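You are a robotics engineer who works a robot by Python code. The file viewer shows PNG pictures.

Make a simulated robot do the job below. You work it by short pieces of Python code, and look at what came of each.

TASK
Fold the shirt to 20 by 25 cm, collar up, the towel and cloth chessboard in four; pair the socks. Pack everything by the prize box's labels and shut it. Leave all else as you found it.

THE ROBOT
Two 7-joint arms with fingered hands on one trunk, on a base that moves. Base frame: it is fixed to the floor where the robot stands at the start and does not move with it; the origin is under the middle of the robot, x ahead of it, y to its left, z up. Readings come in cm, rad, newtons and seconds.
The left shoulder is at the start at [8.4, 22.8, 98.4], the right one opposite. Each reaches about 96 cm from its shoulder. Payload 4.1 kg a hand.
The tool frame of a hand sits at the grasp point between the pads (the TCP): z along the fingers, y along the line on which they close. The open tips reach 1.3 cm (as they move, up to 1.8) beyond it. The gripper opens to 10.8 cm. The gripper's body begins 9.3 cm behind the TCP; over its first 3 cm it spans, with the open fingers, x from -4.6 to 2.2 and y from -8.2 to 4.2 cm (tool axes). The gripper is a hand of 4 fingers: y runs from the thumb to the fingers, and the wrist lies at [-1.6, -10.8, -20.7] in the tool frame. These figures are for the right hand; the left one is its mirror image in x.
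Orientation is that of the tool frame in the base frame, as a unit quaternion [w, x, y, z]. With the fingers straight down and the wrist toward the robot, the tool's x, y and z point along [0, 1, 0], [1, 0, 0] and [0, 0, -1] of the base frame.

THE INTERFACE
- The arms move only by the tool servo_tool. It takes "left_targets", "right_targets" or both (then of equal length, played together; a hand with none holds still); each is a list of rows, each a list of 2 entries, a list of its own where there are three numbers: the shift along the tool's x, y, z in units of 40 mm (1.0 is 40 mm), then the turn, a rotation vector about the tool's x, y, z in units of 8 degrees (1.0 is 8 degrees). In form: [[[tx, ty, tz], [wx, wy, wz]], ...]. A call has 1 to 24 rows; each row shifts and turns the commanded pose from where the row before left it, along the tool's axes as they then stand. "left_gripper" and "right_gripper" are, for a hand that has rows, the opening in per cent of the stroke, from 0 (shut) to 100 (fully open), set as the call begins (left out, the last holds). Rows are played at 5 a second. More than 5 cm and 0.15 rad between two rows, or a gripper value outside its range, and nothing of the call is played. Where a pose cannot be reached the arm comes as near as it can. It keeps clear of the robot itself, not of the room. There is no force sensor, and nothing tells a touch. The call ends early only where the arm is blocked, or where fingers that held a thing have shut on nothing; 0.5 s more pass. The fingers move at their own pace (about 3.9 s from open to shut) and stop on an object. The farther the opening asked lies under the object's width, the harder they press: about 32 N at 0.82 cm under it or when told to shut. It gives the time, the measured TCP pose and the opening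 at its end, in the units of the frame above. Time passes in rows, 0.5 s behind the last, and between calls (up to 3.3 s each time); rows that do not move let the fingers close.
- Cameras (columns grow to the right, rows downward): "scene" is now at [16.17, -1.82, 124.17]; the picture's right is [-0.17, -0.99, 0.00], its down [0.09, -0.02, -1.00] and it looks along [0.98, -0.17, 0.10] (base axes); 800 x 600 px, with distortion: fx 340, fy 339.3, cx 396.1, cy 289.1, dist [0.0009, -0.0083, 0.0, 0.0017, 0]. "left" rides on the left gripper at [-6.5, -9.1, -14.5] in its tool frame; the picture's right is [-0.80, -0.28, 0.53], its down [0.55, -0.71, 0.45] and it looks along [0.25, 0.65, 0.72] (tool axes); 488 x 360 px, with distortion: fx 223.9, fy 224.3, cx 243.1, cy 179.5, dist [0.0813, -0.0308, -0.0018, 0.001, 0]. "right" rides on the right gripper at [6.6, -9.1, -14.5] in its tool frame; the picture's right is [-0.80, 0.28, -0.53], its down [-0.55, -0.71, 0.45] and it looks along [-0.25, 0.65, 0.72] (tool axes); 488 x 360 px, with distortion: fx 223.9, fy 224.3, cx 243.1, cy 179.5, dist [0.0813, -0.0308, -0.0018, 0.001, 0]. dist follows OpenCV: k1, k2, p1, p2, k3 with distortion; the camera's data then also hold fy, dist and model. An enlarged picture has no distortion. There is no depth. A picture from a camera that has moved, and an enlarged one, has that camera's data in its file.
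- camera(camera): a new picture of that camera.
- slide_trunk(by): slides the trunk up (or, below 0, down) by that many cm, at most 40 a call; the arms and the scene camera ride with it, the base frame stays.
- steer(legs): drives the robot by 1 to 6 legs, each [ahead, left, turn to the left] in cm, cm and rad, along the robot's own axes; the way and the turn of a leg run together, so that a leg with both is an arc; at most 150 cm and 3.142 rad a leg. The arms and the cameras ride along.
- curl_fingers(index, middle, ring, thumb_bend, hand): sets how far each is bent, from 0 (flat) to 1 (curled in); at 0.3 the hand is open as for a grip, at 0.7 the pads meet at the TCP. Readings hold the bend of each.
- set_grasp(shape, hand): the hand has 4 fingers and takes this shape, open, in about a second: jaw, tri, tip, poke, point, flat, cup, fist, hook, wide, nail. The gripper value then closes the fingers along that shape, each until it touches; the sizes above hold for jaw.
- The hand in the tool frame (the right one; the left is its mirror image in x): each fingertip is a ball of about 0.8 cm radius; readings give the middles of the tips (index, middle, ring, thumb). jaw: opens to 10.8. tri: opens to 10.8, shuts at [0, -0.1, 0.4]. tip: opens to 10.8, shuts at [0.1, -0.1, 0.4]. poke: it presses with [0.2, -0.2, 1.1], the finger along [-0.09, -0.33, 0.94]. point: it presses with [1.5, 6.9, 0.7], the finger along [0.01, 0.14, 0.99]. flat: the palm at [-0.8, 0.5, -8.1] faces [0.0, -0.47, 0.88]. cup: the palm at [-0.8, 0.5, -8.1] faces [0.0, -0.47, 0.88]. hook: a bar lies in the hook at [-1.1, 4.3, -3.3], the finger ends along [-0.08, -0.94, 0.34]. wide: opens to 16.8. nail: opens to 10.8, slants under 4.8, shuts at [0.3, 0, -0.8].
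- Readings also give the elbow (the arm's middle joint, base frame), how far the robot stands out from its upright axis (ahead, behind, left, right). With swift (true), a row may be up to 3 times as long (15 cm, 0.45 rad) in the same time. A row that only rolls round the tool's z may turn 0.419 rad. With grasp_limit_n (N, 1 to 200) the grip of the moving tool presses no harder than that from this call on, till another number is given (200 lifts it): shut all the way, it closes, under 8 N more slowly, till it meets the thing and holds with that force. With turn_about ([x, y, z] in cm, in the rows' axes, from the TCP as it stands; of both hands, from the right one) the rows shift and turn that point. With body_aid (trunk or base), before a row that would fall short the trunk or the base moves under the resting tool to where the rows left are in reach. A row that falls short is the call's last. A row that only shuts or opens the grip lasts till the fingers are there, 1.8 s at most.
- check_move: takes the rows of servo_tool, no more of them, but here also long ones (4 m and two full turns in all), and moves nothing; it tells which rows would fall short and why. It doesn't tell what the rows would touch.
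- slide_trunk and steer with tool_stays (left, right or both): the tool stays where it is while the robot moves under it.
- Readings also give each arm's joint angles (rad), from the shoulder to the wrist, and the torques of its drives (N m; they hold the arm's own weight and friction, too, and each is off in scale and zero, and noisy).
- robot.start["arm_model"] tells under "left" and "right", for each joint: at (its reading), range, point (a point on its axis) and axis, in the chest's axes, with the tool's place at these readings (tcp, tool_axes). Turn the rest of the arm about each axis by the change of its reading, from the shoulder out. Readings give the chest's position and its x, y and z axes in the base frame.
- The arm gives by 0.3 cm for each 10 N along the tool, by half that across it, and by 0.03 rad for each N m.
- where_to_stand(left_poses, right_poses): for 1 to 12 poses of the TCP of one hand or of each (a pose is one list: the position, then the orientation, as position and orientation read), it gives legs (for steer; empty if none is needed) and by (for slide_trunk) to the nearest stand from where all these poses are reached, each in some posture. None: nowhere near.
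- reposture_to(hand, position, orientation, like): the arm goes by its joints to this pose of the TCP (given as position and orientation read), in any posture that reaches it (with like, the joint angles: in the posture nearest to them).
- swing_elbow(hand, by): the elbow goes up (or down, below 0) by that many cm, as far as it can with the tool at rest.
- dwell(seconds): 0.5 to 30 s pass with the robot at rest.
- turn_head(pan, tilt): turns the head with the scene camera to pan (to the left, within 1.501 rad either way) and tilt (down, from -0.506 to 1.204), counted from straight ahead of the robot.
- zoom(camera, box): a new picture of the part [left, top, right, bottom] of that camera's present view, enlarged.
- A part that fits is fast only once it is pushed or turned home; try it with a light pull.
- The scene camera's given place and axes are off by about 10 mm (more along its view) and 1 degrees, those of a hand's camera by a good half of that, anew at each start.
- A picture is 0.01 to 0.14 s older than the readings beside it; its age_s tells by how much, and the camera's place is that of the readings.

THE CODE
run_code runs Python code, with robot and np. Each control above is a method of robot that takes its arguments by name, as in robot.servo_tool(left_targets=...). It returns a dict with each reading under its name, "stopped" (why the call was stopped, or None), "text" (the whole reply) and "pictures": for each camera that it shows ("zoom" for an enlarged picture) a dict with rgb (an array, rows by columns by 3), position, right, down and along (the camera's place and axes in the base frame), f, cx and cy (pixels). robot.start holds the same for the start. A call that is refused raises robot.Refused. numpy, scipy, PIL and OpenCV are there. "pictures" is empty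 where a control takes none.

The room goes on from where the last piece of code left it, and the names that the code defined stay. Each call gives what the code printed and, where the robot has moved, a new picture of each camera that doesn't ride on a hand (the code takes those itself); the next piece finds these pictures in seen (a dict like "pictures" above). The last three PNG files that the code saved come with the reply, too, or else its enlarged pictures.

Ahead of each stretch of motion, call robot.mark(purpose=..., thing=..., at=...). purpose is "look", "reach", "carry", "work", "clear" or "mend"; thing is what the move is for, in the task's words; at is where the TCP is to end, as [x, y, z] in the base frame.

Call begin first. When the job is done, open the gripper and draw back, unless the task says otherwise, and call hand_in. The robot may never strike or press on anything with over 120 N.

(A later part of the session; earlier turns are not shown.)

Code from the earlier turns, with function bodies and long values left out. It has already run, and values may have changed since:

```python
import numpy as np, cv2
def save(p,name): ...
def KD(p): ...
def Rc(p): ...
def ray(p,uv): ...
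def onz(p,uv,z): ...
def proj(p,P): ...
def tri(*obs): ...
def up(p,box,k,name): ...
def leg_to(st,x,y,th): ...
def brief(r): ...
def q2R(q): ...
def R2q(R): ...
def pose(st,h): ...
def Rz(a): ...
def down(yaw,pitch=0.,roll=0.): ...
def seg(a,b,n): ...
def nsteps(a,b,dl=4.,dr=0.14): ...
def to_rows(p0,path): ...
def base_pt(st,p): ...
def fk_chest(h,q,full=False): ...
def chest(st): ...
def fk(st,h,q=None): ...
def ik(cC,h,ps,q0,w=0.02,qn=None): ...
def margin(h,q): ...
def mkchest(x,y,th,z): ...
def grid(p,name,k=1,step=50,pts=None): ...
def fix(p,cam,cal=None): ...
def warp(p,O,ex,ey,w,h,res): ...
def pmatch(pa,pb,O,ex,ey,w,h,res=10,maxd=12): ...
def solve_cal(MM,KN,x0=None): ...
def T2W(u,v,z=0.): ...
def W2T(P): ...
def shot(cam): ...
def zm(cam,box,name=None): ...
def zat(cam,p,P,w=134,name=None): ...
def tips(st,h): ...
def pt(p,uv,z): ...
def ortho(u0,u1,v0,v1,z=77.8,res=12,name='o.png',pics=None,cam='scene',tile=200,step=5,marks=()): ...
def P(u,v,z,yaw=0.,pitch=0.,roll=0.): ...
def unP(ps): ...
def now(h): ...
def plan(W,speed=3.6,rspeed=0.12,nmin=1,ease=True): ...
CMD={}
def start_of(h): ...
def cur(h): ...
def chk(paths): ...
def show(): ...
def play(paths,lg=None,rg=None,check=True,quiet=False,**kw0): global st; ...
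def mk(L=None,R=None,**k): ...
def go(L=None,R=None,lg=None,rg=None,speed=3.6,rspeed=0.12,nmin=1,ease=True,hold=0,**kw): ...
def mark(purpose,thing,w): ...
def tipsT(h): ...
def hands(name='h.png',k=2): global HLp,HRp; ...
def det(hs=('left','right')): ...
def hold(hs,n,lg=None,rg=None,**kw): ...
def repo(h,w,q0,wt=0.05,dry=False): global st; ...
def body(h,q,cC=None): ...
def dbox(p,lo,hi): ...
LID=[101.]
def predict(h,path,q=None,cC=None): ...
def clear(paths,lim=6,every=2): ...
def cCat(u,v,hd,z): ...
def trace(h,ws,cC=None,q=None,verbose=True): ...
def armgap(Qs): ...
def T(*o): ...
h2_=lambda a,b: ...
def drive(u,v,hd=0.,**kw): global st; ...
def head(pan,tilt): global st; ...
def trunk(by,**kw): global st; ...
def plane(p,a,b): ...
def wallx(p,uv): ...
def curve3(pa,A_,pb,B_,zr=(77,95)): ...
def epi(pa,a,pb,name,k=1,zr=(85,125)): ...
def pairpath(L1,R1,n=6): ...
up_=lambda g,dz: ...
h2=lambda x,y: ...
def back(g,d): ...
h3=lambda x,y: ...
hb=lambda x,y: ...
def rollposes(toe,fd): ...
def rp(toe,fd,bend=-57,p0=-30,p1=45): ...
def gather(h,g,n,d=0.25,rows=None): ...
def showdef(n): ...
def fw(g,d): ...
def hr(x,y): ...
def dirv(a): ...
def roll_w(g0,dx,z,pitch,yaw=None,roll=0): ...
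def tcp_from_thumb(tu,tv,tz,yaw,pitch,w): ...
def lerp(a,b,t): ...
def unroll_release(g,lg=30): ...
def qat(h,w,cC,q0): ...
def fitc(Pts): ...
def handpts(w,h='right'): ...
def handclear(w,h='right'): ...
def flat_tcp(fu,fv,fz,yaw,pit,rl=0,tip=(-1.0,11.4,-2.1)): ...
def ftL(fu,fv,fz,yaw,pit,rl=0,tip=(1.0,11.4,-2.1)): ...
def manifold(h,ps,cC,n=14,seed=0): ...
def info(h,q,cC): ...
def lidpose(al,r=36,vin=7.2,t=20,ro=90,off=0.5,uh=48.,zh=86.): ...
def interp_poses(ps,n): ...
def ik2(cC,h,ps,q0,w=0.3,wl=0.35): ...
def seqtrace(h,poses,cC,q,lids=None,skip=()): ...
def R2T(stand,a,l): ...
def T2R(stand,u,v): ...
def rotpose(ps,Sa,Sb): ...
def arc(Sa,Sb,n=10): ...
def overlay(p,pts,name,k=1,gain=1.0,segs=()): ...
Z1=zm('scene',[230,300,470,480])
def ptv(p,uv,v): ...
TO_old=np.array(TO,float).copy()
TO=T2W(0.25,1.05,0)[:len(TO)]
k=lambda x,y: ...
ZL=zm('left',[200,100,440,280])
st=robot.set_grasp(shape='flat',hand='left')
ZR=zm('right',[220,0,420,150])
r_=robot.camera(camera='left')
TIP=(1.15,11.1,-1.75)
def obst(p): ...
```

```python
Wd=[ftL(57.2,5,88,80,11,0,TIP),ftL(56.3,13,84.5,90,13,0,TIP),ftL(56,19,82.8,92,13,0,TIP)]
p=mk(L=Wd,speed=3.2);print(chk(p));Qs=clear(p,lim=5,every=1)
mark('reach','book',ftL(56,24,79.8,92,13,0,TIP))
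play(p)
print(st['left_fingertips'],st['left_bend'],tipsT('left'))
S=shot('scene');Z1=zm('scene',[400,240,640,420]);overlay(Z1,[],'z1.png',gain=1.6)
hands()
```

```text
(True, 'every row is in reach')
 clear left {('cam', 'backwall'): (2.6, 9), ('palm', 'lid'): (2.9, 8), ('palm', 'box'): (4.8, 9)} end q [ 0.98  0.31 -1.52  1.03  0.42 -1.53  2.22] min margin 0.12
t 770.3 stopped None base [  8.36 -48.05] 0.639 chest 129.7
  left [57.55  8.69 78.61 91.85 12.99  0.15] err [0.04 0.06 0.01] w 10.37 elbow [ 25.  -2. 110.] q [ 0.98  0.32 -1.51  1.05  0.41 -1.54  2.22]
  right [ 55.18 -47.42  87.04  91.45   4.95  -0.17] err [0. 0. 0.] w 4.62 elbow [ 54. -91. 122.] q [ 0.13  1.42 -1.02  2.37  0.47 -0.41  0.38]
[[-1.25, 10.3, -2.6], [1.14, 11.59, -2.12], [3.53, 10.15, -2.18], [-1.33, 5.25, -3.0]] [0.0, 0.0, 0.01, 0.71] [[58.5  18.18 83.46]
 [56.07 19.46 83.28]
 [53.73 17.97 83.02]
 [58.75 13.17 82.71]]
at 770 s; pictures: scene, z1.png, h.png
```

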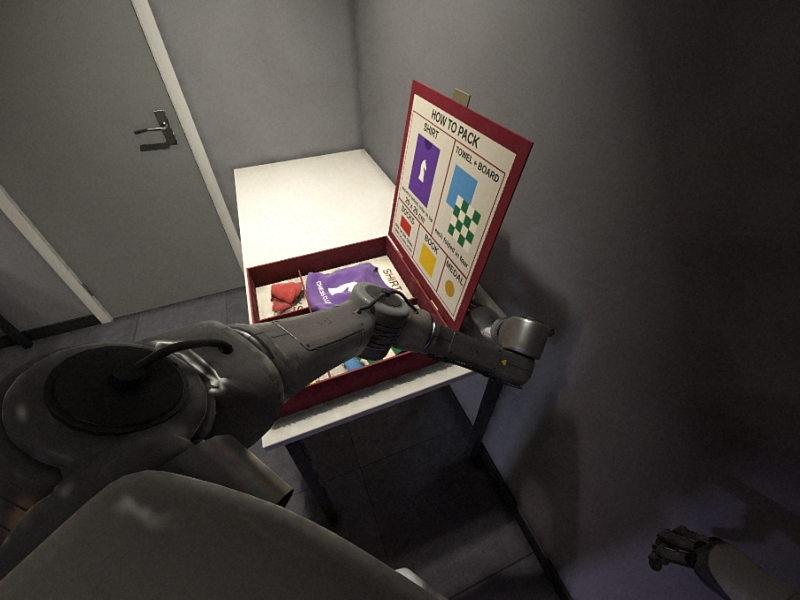

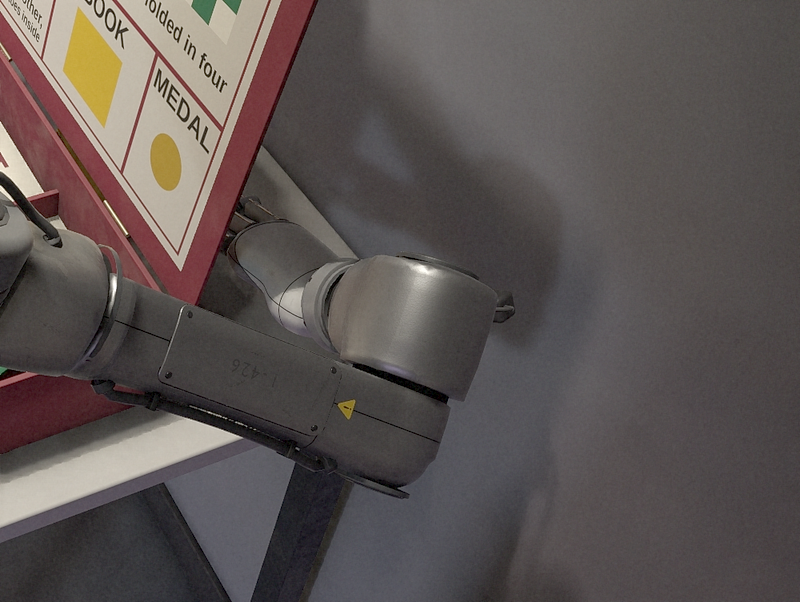

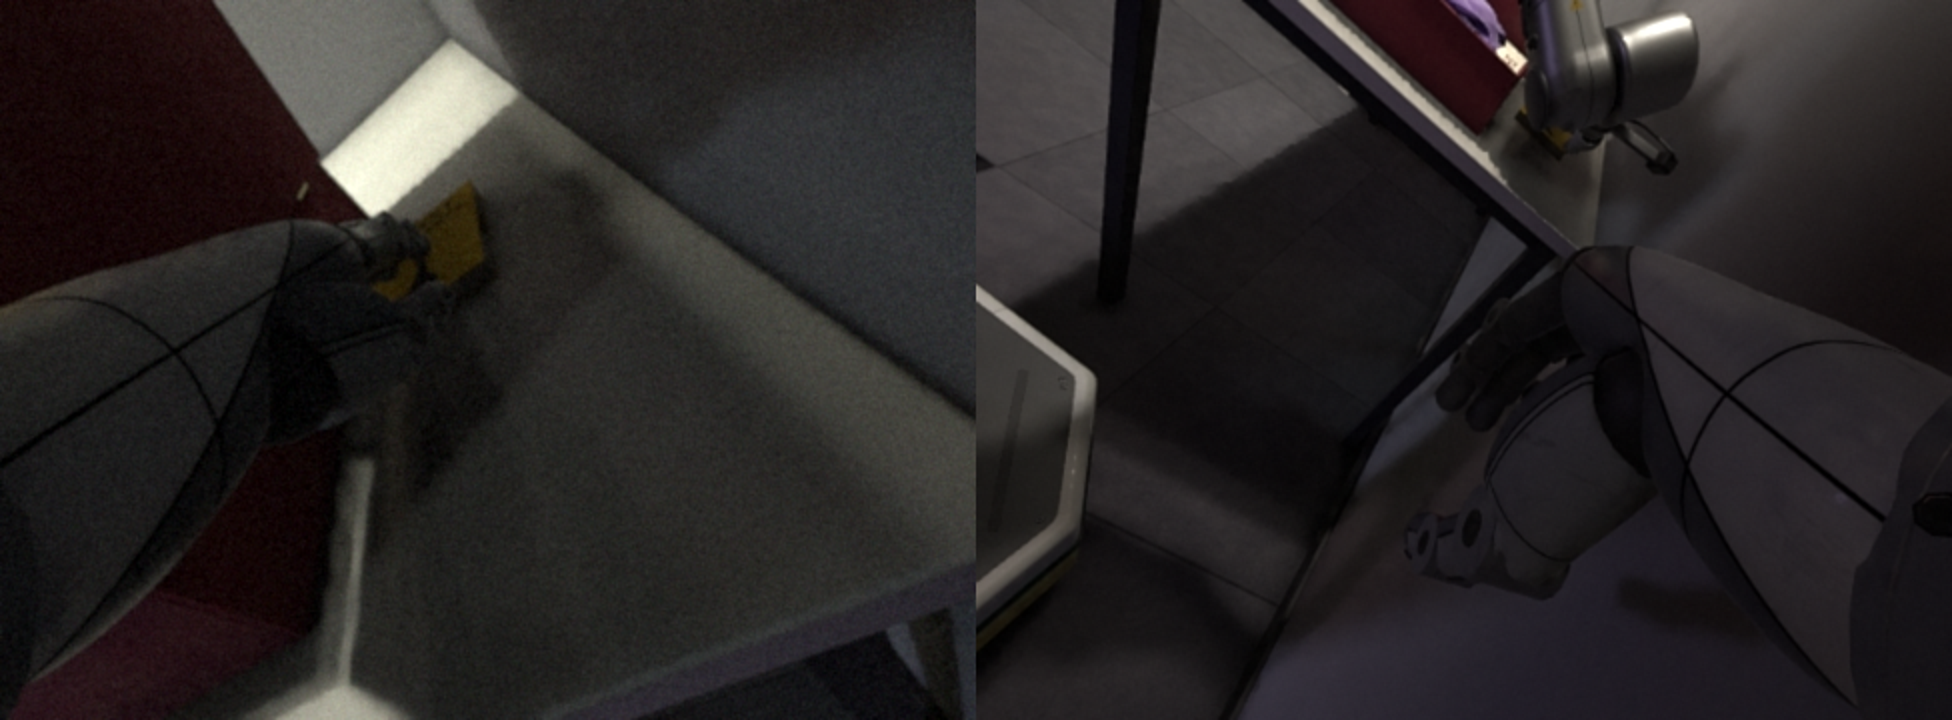

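```python
TIP=(1.14,11.59,-2.12)
w1=ftL(55.7,23.8,81.6,90.5,11,3,TIP);w2=ftL(55.7,24.9,79.75,90,11,4,TIP)
p=mk(L=[w1,w2],speed=2.0);print(chk(p));Qs=clear(p,lim=5,every=1)
tq0=np.array(st['left_joint torques'])
play(p)
print(st['left_fingertips'],st['left_bend'],tipsT('left'),np.array(st['left_joint torques'])-tq0)
hands()
```

```text
(True, 'every row is in reach')
 clear left {('cuff', 'lid'): (2.3, 3), ('palm', 'lid'): (2.9, 1), ('palm', 'box'): (4.2, 4), ('cam', 'backwall'): (2.7, 0), ('wrist', 'lid'): (3.0, 4), ('thenar', 'table'): (2.4, 4), ('fore', 'lid'): (4.4, 4), ('cuff', 'box'): (4.9, 4)} end q [ 0.98  0.26 -1.55  0.76  0.49 -1.32  2.08] min margin 0.5
t 771.8 stopped None base [  8.36 -48.06] 0.639 chest 129.7
  left [56.8  13.9  75.48 89.84 11.68  4.09] err [ 0.11 -0.04  0.1 ] w 0.0 elbow [ 26.  -3. 109.] q [ 0.98  0.27 -1.53  0.78  0.46 -1.34  2.08]
  right [ 55.18 -47.44  87.03  91.45   4.95  -0.17] err [0. 0. 0.] w 4.62 elbow [ 54. -91. 121.] q [ 0.13  1.42 -1.03  2.37  0.47 -0.41  0.38]
[[-1.28, 10.6, -2.82], [1.25, 11.64, -2.36], [3.52, 10.47, -2.65], [-1.33, 5.25, -3.0]] [0.0, 0.0, 0.0, 0.71] [[58.3  23.73 80.29]
 [55.75 24.81 80.23]
 [53.5  23.58 80.43]
 [58.35 18.46 79.38]] [-1.39 -0.11 -2.39 -1.26  0.92  0.37 -0.06]
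at 772 s; pictures: scene, h.png
```

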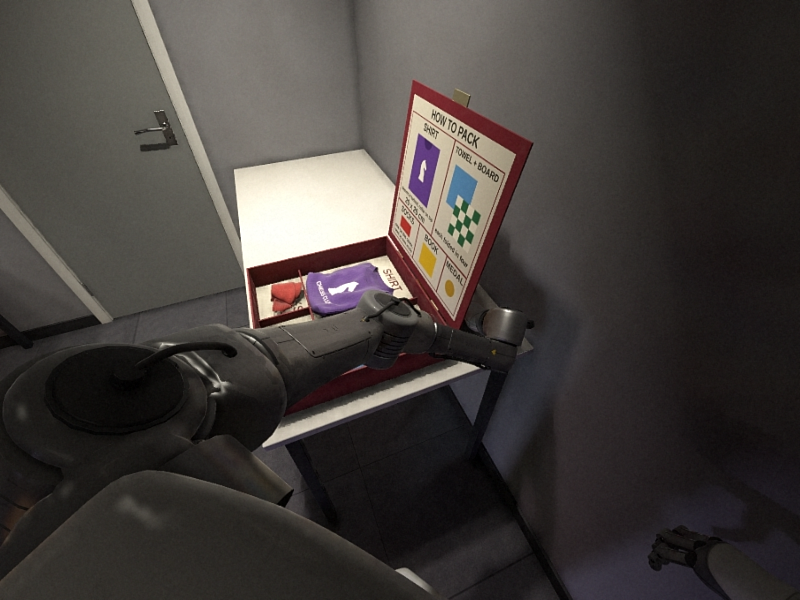

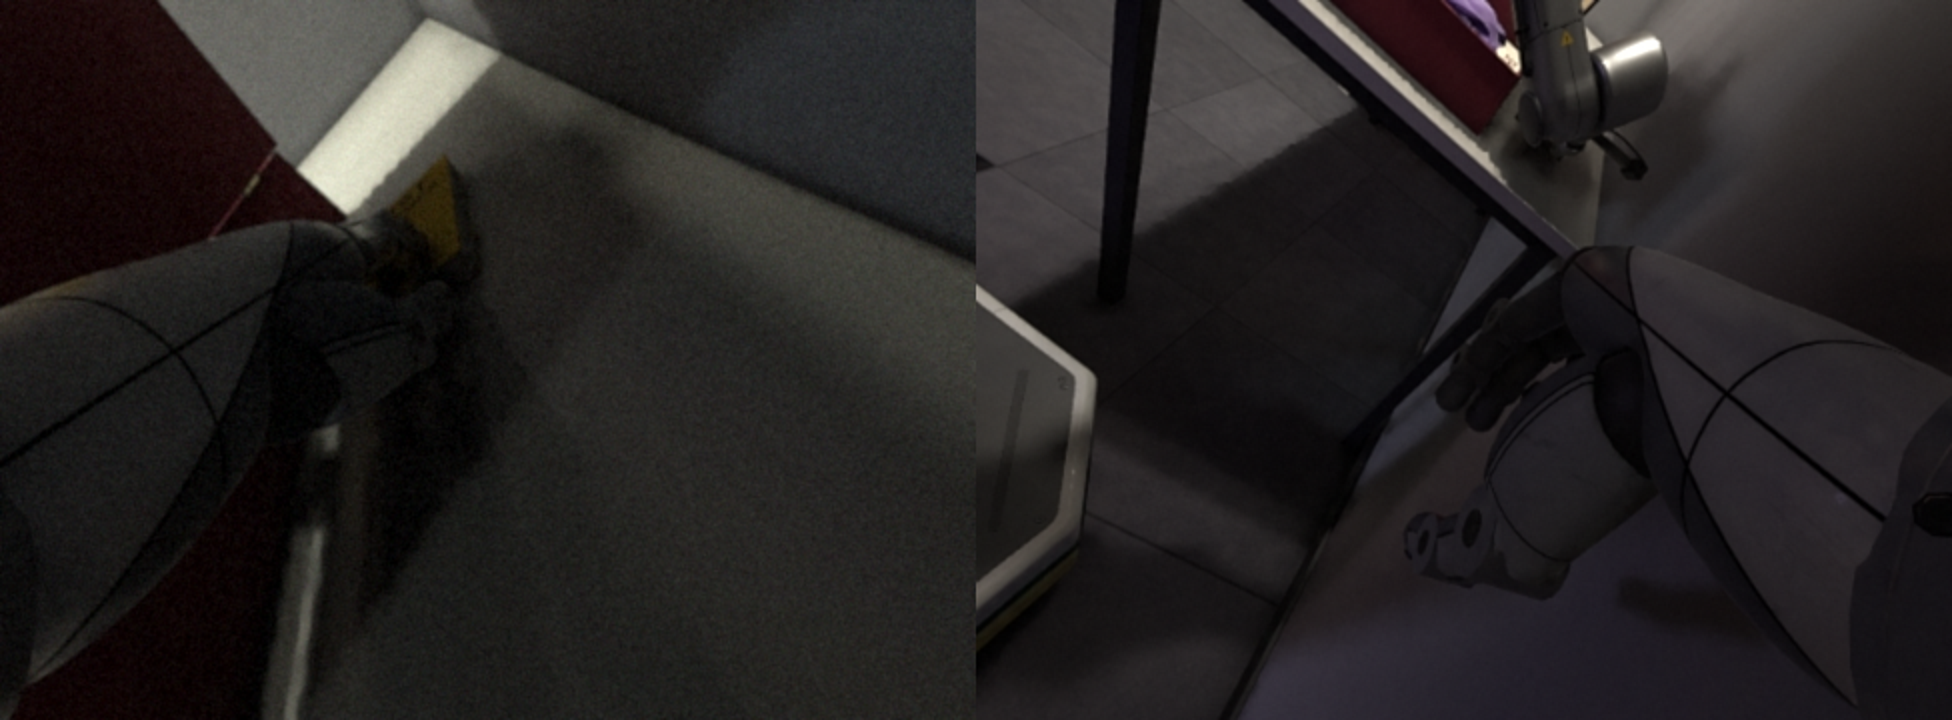

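```python
w3=ftL(55.7,24.4,79.55,90,11,4,TIP);w4=ftL(55.8,19,79.55,90,11,4,TIP)
mark('work','book',ftL(56,3.3,79.55,90,11,4,TIP))
H0=HLp
go(L=[w3,w4],speed=1.5)
print(st['left_fingertips'],tipsT('left'),np.array(st['left_joint torques'])-tq0)
hands()
ZL=zm('left',[150,50,290,155]);overlay(ZL,[],'z1.png',k=2,gain=2.0)
```

```text
t 773.3 stopped None base [  8.36 -48.05] 0.639 chest 129.68
  left [56.83  8.26 75.43 90.06 12.16  3.99] err [0.04 0.22 0.25] w 0.0 elbow [ 26.  -4. 108.] q [ 0.96  0.25 -1.54  0.93  0.43 -1.48  2.16]
  right [ 55.16 -47.44  87.04  91.45   4.95  -0.17] err [0. 0. 0.] w 4.62 elbow [ 54. -91. 121.] q [ 0.14  1.42 -1.03  2.37  0.47 -0.41  0.38]
[[-1.29, 10.39, -2.63], [1.25, 11.64, -2.36], [3.53, 10.6, -2.58], [-1.33, 5.25, -3.0]] [[58.29 17.89 80.1 ]
 [55.73 19.12 80.27]
 [53.47 18.03 80.42]
 [58.36 12.78 79.37]] [-4.47 -4.49 -1.07  0.93  1.89  1.15 -0.11]
at 773 s; pictures: scene, h.png, z1.png
```

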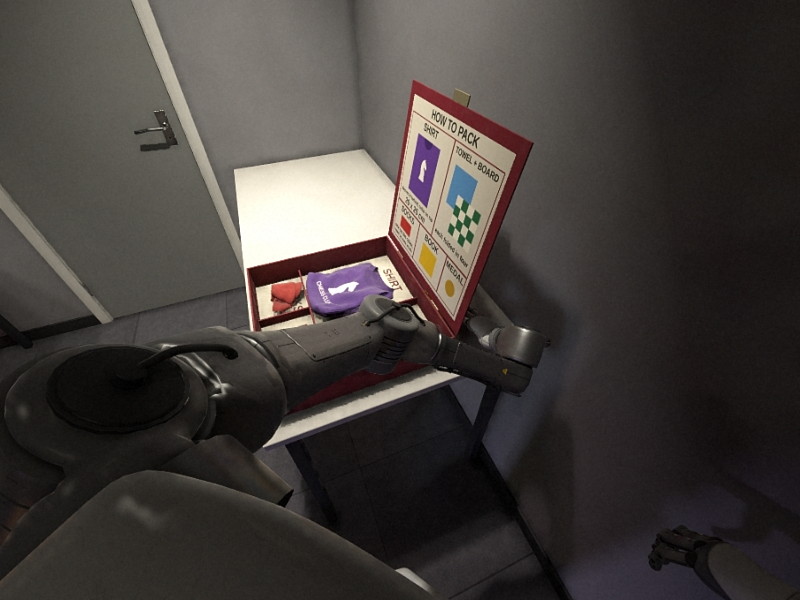

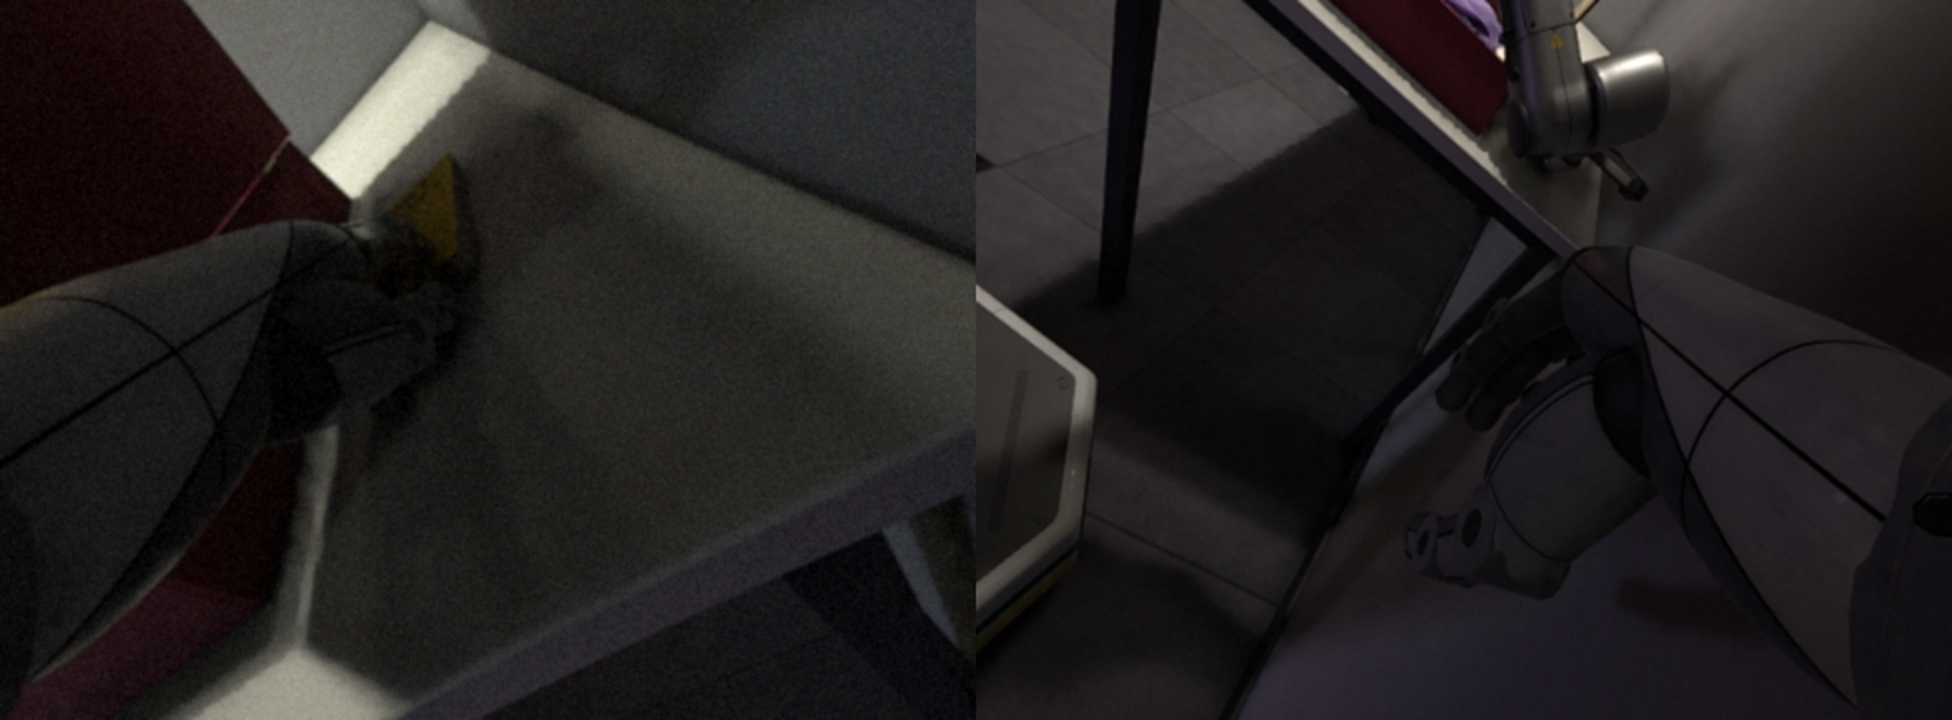

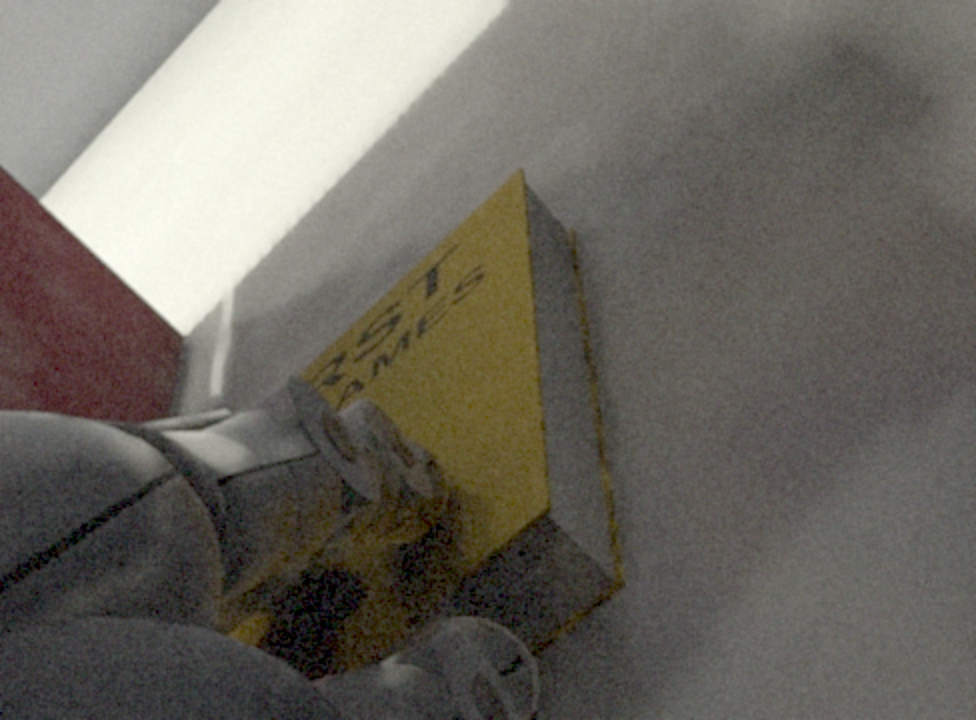

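```python
w5=ftL(56.0,3.6,79.6,90,11,4,TIP)
p1=mk(L=[w5],speed=2.2)
w6=(57.2,-7.0,78.0,90,9,4);w7=(57.4,-2.5,82,89,4,4);w8=(57.4,3,84,88,0,3)
p2=plan({'left':[w5,w6,w7,w8]},speed=3.0)
p={'left':p1['left']+[p1['left'][-1]]+p2['left']};print(np.round(w5,1),chk(p));Qs=clear(p,lim=5,every=1)
play(p1,quiet=True);print(tipsT('left'))
mark('reach','book',(56.6,6.5,77.3))
play(p2)
hands()
```

```text
[57.  -7.4 75.2 90.  11.   4. ] (True, 'every row is in reach')
 clear left {('palm', 'table'): (4.9, 0), ('palm', 'lid'): (2.6, 14), ('palm', 'box'): (4.3, 0), ('thenar', 'table'): (2.2, 0), ('cam', 'backwall'): (2.3, 11)} end q [ 0.99  0.39 -1.33  1.32  0.55 -1.66  2.07] min margin 0.22
[[58.57  2.46 80.21]
 [56.07  3.55 80.07]
 [53.73  2.57 80.51]
 [58.6  -2.68 79.45]]
t 777.0 stopped None base [  8.36 -48.05] 0.639 chest 129.54
  left [57.43  2.98 83.97 87.89  0.07  3.  ] err [ 0.03 -0.02 -0.03] w 10.37 elbow [ 24.   1. 112.] q [ 1.    0.41 -1.34  1.35  0.56 -1.67  2.09]
  right [ 55.18 -47.42  87.03  91.45   4.94  -0.05] err [0. 0. 0.] w 4.62 elbow [ 54. -91. 122.] q [ 0.13  1.42 -1.02  2.37  0.47 -0.41  0.38]
at 777 s; pictures: scene, h.png
```

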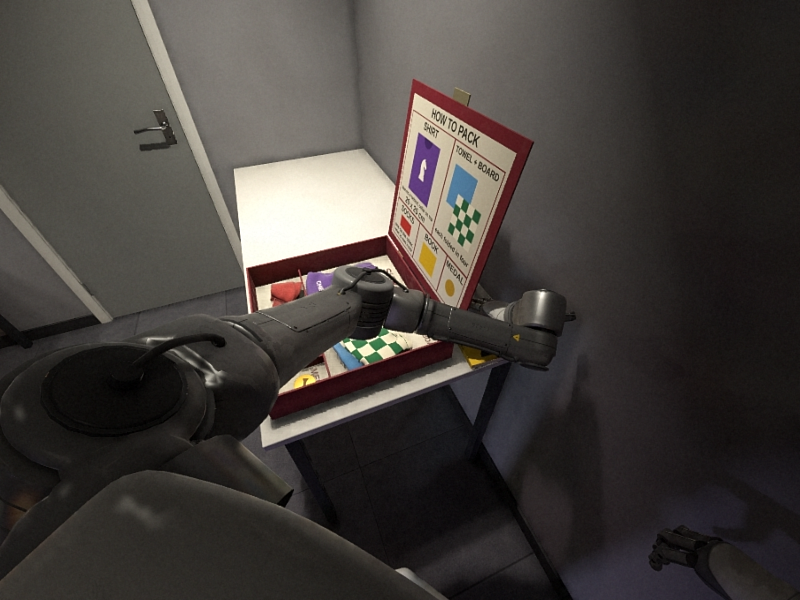

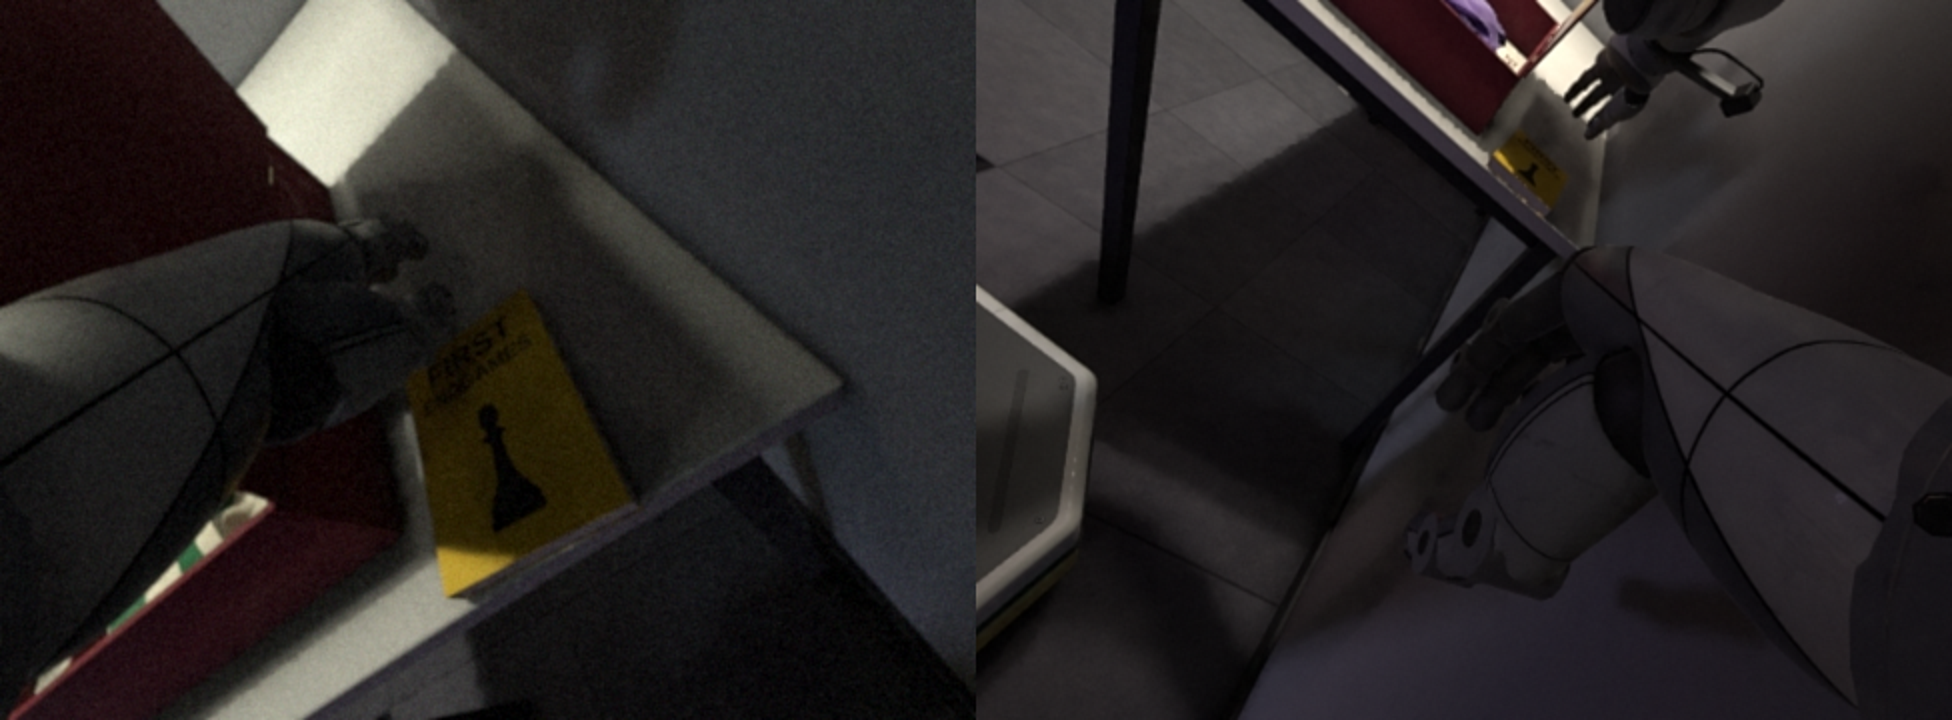

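```python
ZL=zm('left',[160,130,400,310]);overlay(ZL,[],'z1.png',k=2,gain=2.0)
ZR=zm('right',[230,40,330,115]);overlay(ZR,[],'z2.png',k=2,gain=1.8)
st=robot.set_grasp(shape='wide',hand='left');CMD.clear();show()
print(st['left_fingertips'],st['left_bend'],tipsT('left'))
hands()
```

```text
t 777.9 stopped None base [  8.36 -48.05] 0.639 chest 129.55
  left [57.44  2.92 83.94 87.89 -0.05  3.1 ] err [0. 0. 0.] w 15.81 elbow [ 24.   1. 111.] q [ 1.    0.4  -1.34  1.35  0.56 -1.67  2.09]
  right [ 55.19 -47.42  87.04  91.45   4.94  -0.05] err [0. 0. 0.] w 4.62 elbow [ 54. -91. 122.] q [ 0.13  1.42 -1.02  2.37  0.47 -0.41  0.38]
[[-0.87, 9.07, -1.92], [1.08, 9.2, -1.79], [2.75, 9.48, -2.26], [1.04, -8.38, -1.17]] [0.12, 0.13, 0.08, 0.0] [[58.75 11.95 85.8 ]
 [56.8  12.16 85.78]
 [55.17 12.5  86.34]
 [56.16 -5.41 85.17]]
at 778 s; pictures: scene, z1.png, z2.png, h.png
```

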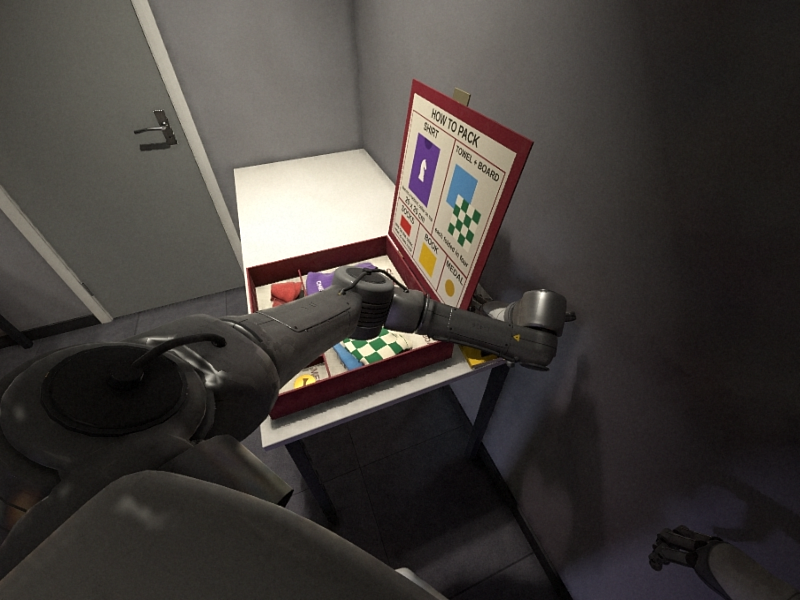

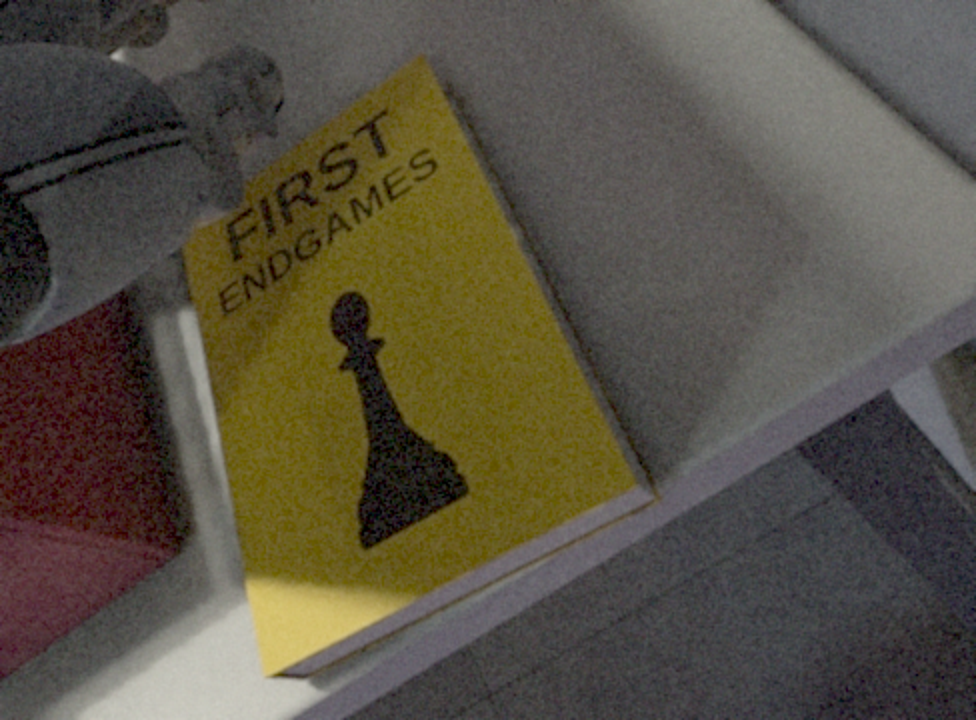

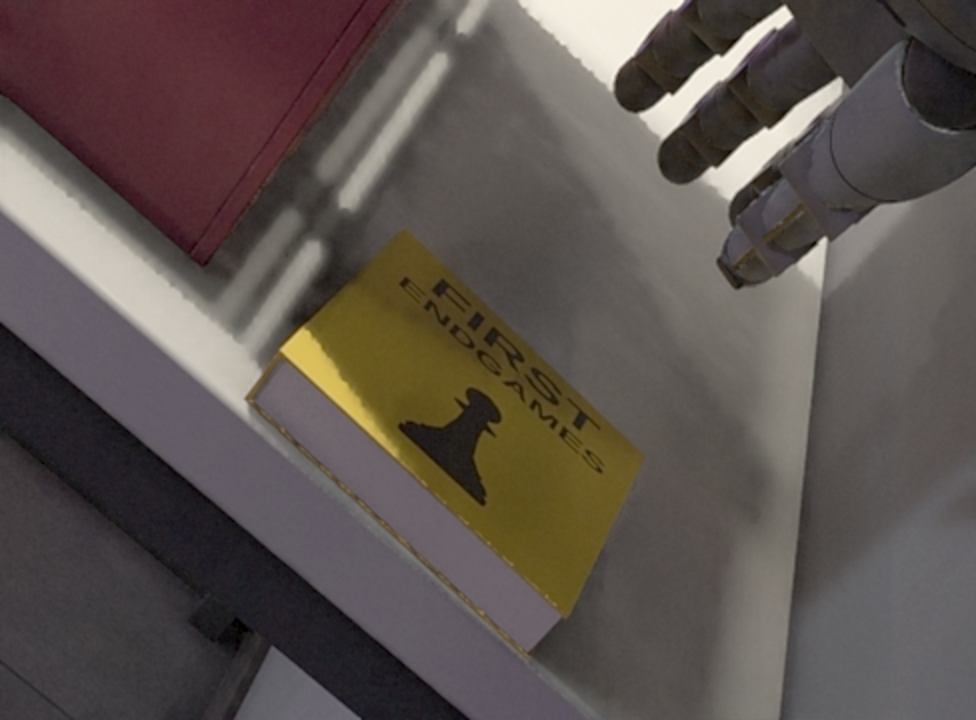

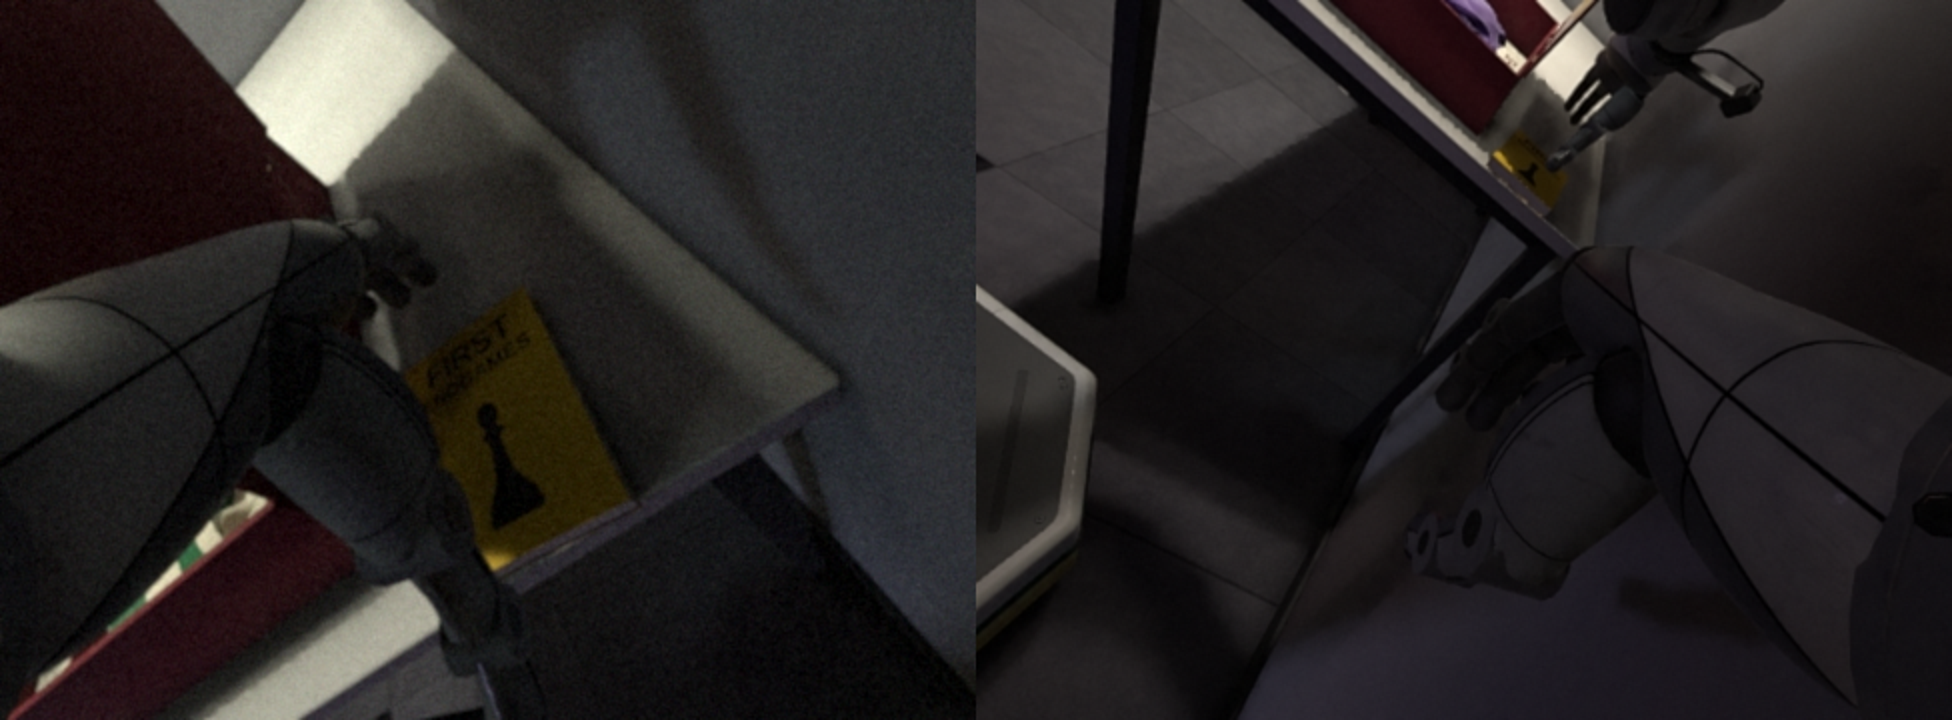

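```python
k=lambda x,y:((x+.5)/2-.5,(y+.5)/2-.5)
cl=[(265,675),(640,481),(424,54),(184,235)];cr=[(280,352),(568,617),(644,457),(405,230)]
for a,b in zip(cl,cr):
    print(T((ZL,k(*a)),(ZR,k(*b))),pt(ZL,k(*a),79.15),pt(ZL,k(*a),79.4))
print('bottom',T((ZL,k(660,498)),(ZR,k(531,660))),pt(ZL,k(660,498),77.6))
print('box corner',T((ZL,k(187,550)),(ZR,k(204,265))))
```

```text
(array([50.46,  0.39, 79.25]), array([0.22, 0.22])) [50.13  0.54 79.15] [50.32  0.45 79.4 ]
(array([60.52, -0.35, 79.15]), array([0.13, 0.13])) [60.4  -0.3  79.15] [60.45 -0.38 79.4 ]
(array([61.63, 13.75, 79.01]), array([0.13, 0.13])) [61.53 13.7  79.15] [61.56 13.44 79.4 ]
(array([51.66, 14.22, 79.17]), array([0.18, 0.18])) [51.45 14.43 79.15] [51.61 14.16 79.4 ]
bottom (array([60.5 , -0.41, 77.68]), array([0.22, 0.22])) [60.28 -0.3  77.6 ]
box corner (array([47.66,  5.33, 77.71]), array([0.13, 0.13]))
at 778 s; pictures: none, as the robot has not moved
```

```python
BC=np.array([56.0,7.05]);yb=85.6
ey=np.array([np.cos(np.radians(yb)),np.sin(np.radians(yb))]);ex=np.array([-ey[1],ey[0]])
c=BC-0.6*ey-1.0*ex
gB=(c[0],c[1],77.65,yb,1,0);print(np.round(gB,2))
p=mk(L=[(c[0]+0.1,c[1]-0.1,80.8,86,1,1),gB],speed=2.2);print(chk(p));Qs=clear(p,lim=5,every=1)
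mark('reach','book',gB)
play(p,lg=95)
print(st['left_fingertips'],st['left_bend'],tipsT('left'))
hands()
ZR=zm('right',[220,20,360,125]);overlay(ZR,[],'z2.png',k=2,gain=1.8)
S=shot('scene');Z1=zat('scene',S,T2W(56,5,80),134);overlay(Z1,[],'z1.png',gain=1.6)
```

```text
[56.95  6.38 77.65 85.6   1.    0.  ]
(True, 'every row is in reach')
 clear left {('palm', 'lid'): (2.3, 1), ('cam', 'backwall'): (3.0, 0), ('wrist', 'lid'): (4.1, 4), ('cuff', 'lid'): (3.3, 3), ('palm', 'box'): (4.0, 4)} end q [ 0.94  0.4  -1.41  1.19  0.47 -1.44  2.08] min margin 0.37
t 779.5 stopped None base [  8.36 -48.05] 0.639 chest 129.65
  left [56.94  6.43 77.83 85.7   0.68  0.07] err [-0.01  0.05  0.18] w 15.88 elbow [ 22.   1. 109.] q [ 0.94  0.4  -1.4   1.2   0.48 -1.45  2.08]
  right [ 55.16 -47.45  87.03  91.45   4.95  -0.17] err [0. 0. 0.] w 4.62 elbow [ 54. -91. 122.] q [ 0.13  1.42 -1.02  2.37  0.47 -0.41  0.38]
[[-0.89, 8.69, -1.46], [1.0, 8.73, -1.58], [2.62, 8.87, -1.91], [0.96, -8.69, -1.45]] [0.15, 0.16, 0.14, 0.0] [[58.48 15.01 79.39]
 [56.6  15.19 79.52]
 [54.99 15.45 79.85]
 [55.33 -2.18 79.18]]
at 779 s; pictures: scene, h.png, z2.png, z1.png
```

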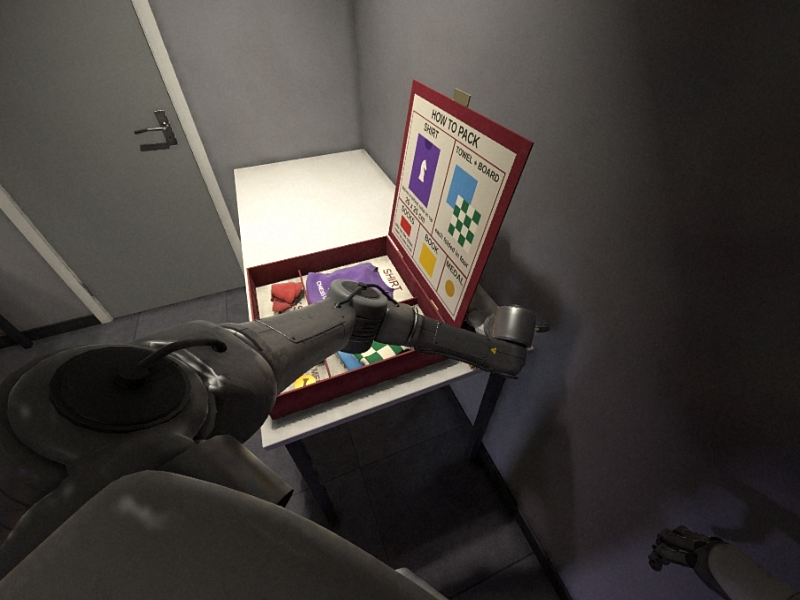

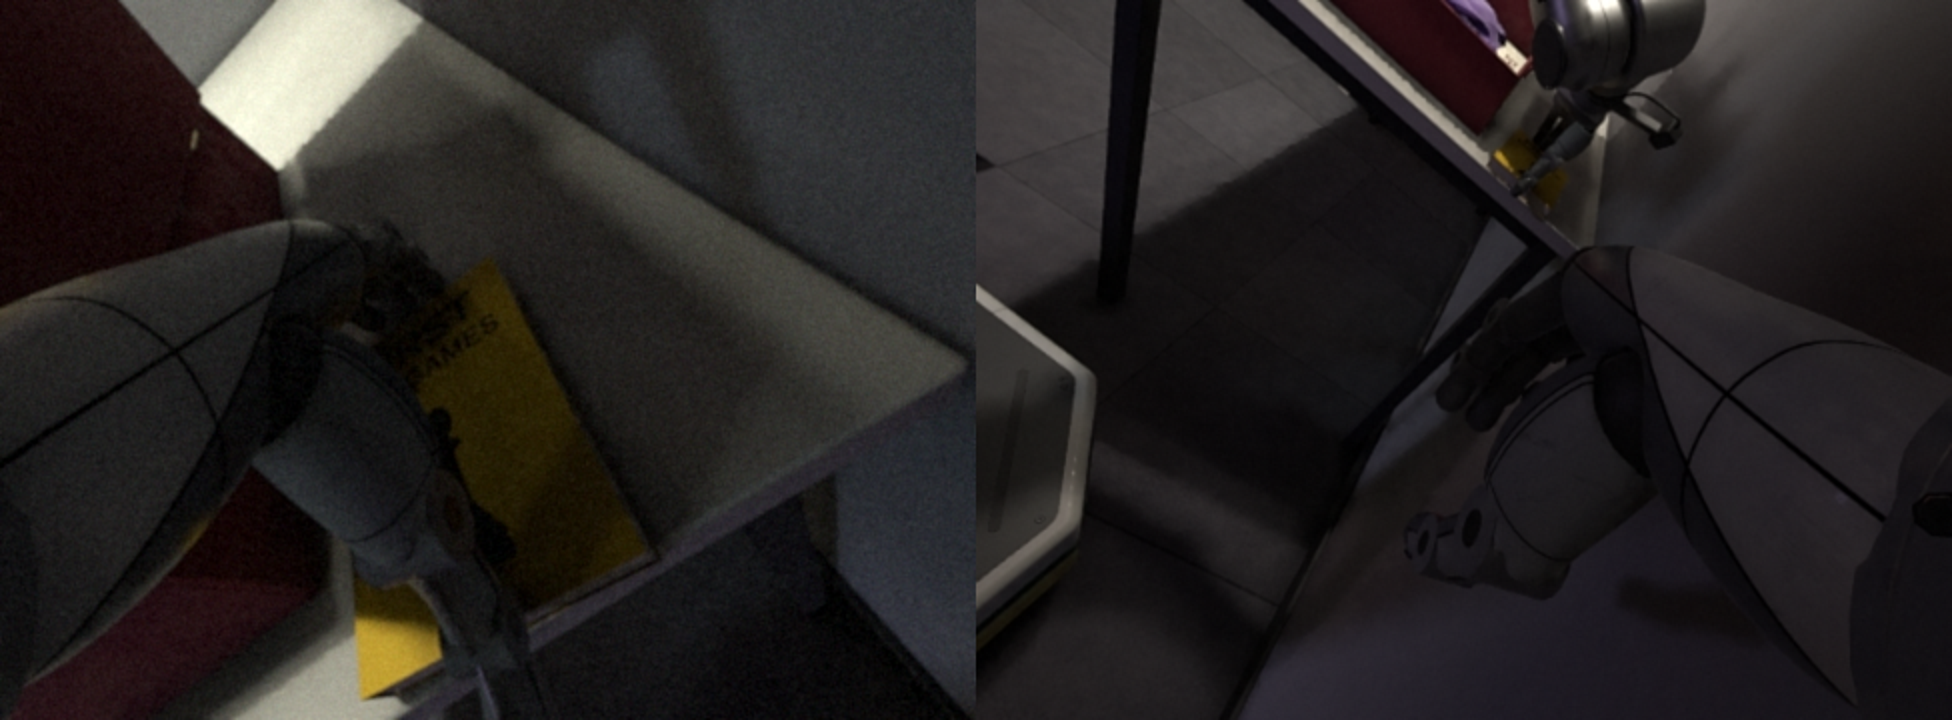

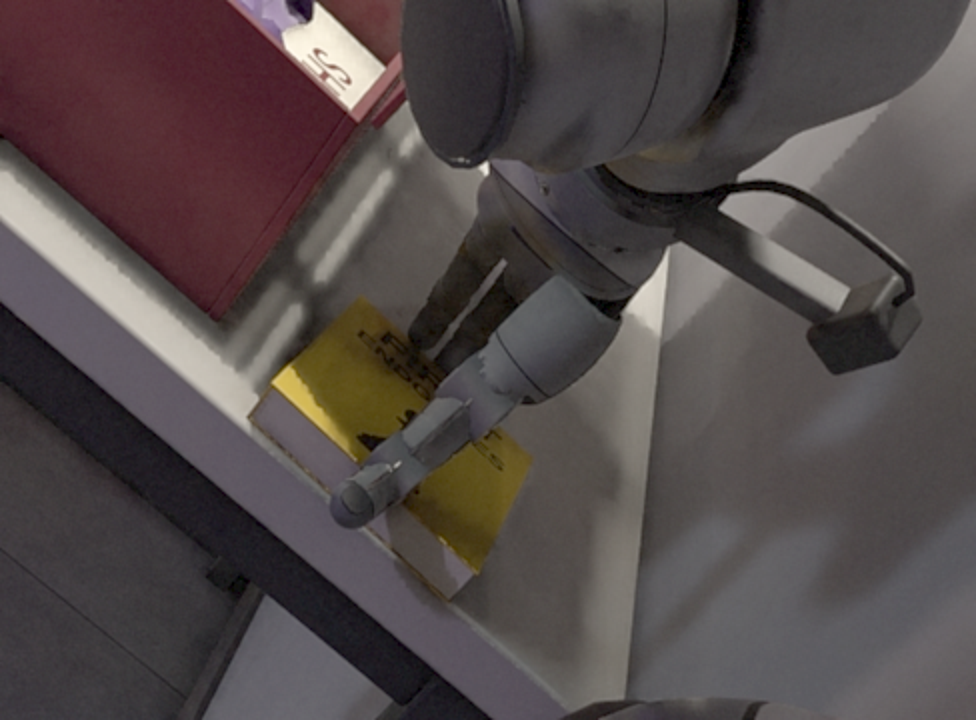

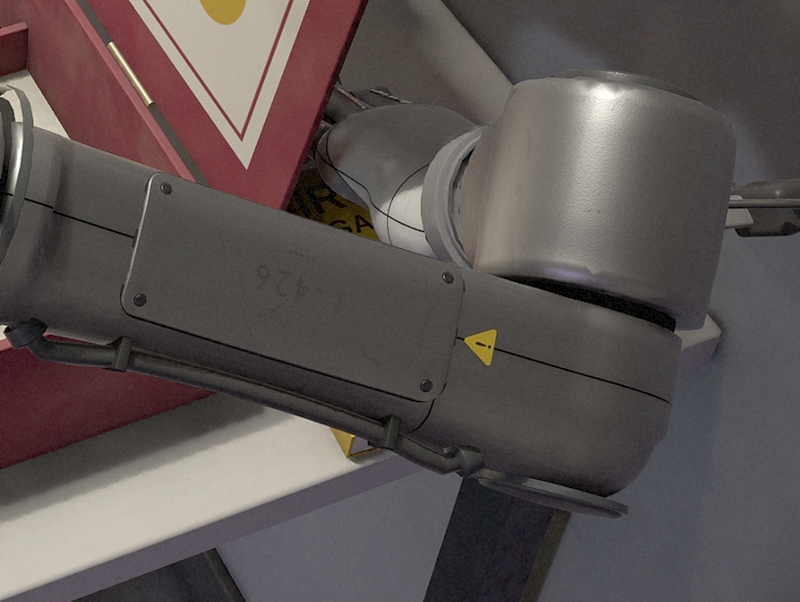

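```python
gB=(c[0],c[1],77.1,yb,0,0)
go(L=[gB],quiet=True);print(tipsT('left'))
H_pre=zm('left',[160,110,420,305])
st=robot.servo_tool(left_targets=[[[0,0,0],[0,0,0]]],left_gripper=0,grasp_limit_n=10);show()
print(st['left_fingertips'],st['left_bend'],tipsT('left'))
print(st['text'][-400:])
ZL=zm('left',[150,100,488,360]);overlay(ZL,[],'z1.png',k=2,gain=2.0)
ZR=zm('right',[235,45,325,112]);overlay(ZR,[],'z2.png',k=2,gain=1.8)
```

```text
[[58.51 15.03 78.85]
 [56.62 15.21 78.97]
 [55.02 15.48 79.29]
 [55.33 -2.4  79.13]]
t 783.2 stopped None base [  8.36 -48.05] 0.639 chest 129.65
  left [57.    6.52 77.85 85.7   0.95 -0.24] err [0.05 0.14 0.75] w 14.55 elbow [ 22.   1. 109.] q [ 0.94  0.4  -1.4   1.19  0.47 -1.44  2.08]
  right [ 55.12 -47.49  87.07  91.45   4.95  -0.17] err [0. 0. 0.] w 4.62 elbow [ 54. -91. 121.] q [ 0.14  1.42 -1.03  2.37  0.47 -0.41  0.38]
[[-0.93, 7.91, -0.79], [0.93, 8.39, -0.82], [2.7, 7.91, -1.14], [1.05, -8.45, -1.21]] [0.21, 0.19, 0.2, 0.0] [[58.51 14.32 78.77]
 [56.69 14.94 78.8 ]
 [54.89 14.59 79.11]
 [55.31 -1.85 78.92]]
.85, 0.56, 0.23]
right_elbow: [92.6, -110.4, 121.5]
left joints allow a turn about the tool's z of: [2.443, -0.698]
trunk travel left (down, up): [-80.3, 13.7]
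robot x, y, heading: [53.59, -61.8, 0.496]
stands out: [78.0, 29.0, 38.0, 69.0]
chest position: [53.95, -61.93, 129.65]
chest axes: [[0.8828, 0.4697, -0.0014], [-0.4697, 0.8828, 0.0016], [0.002, -0.0008, 1.0]]
head pan, tilt: [0.548, 0.749]
at 783 s; pictures: scene, z1.png, z2.png
```

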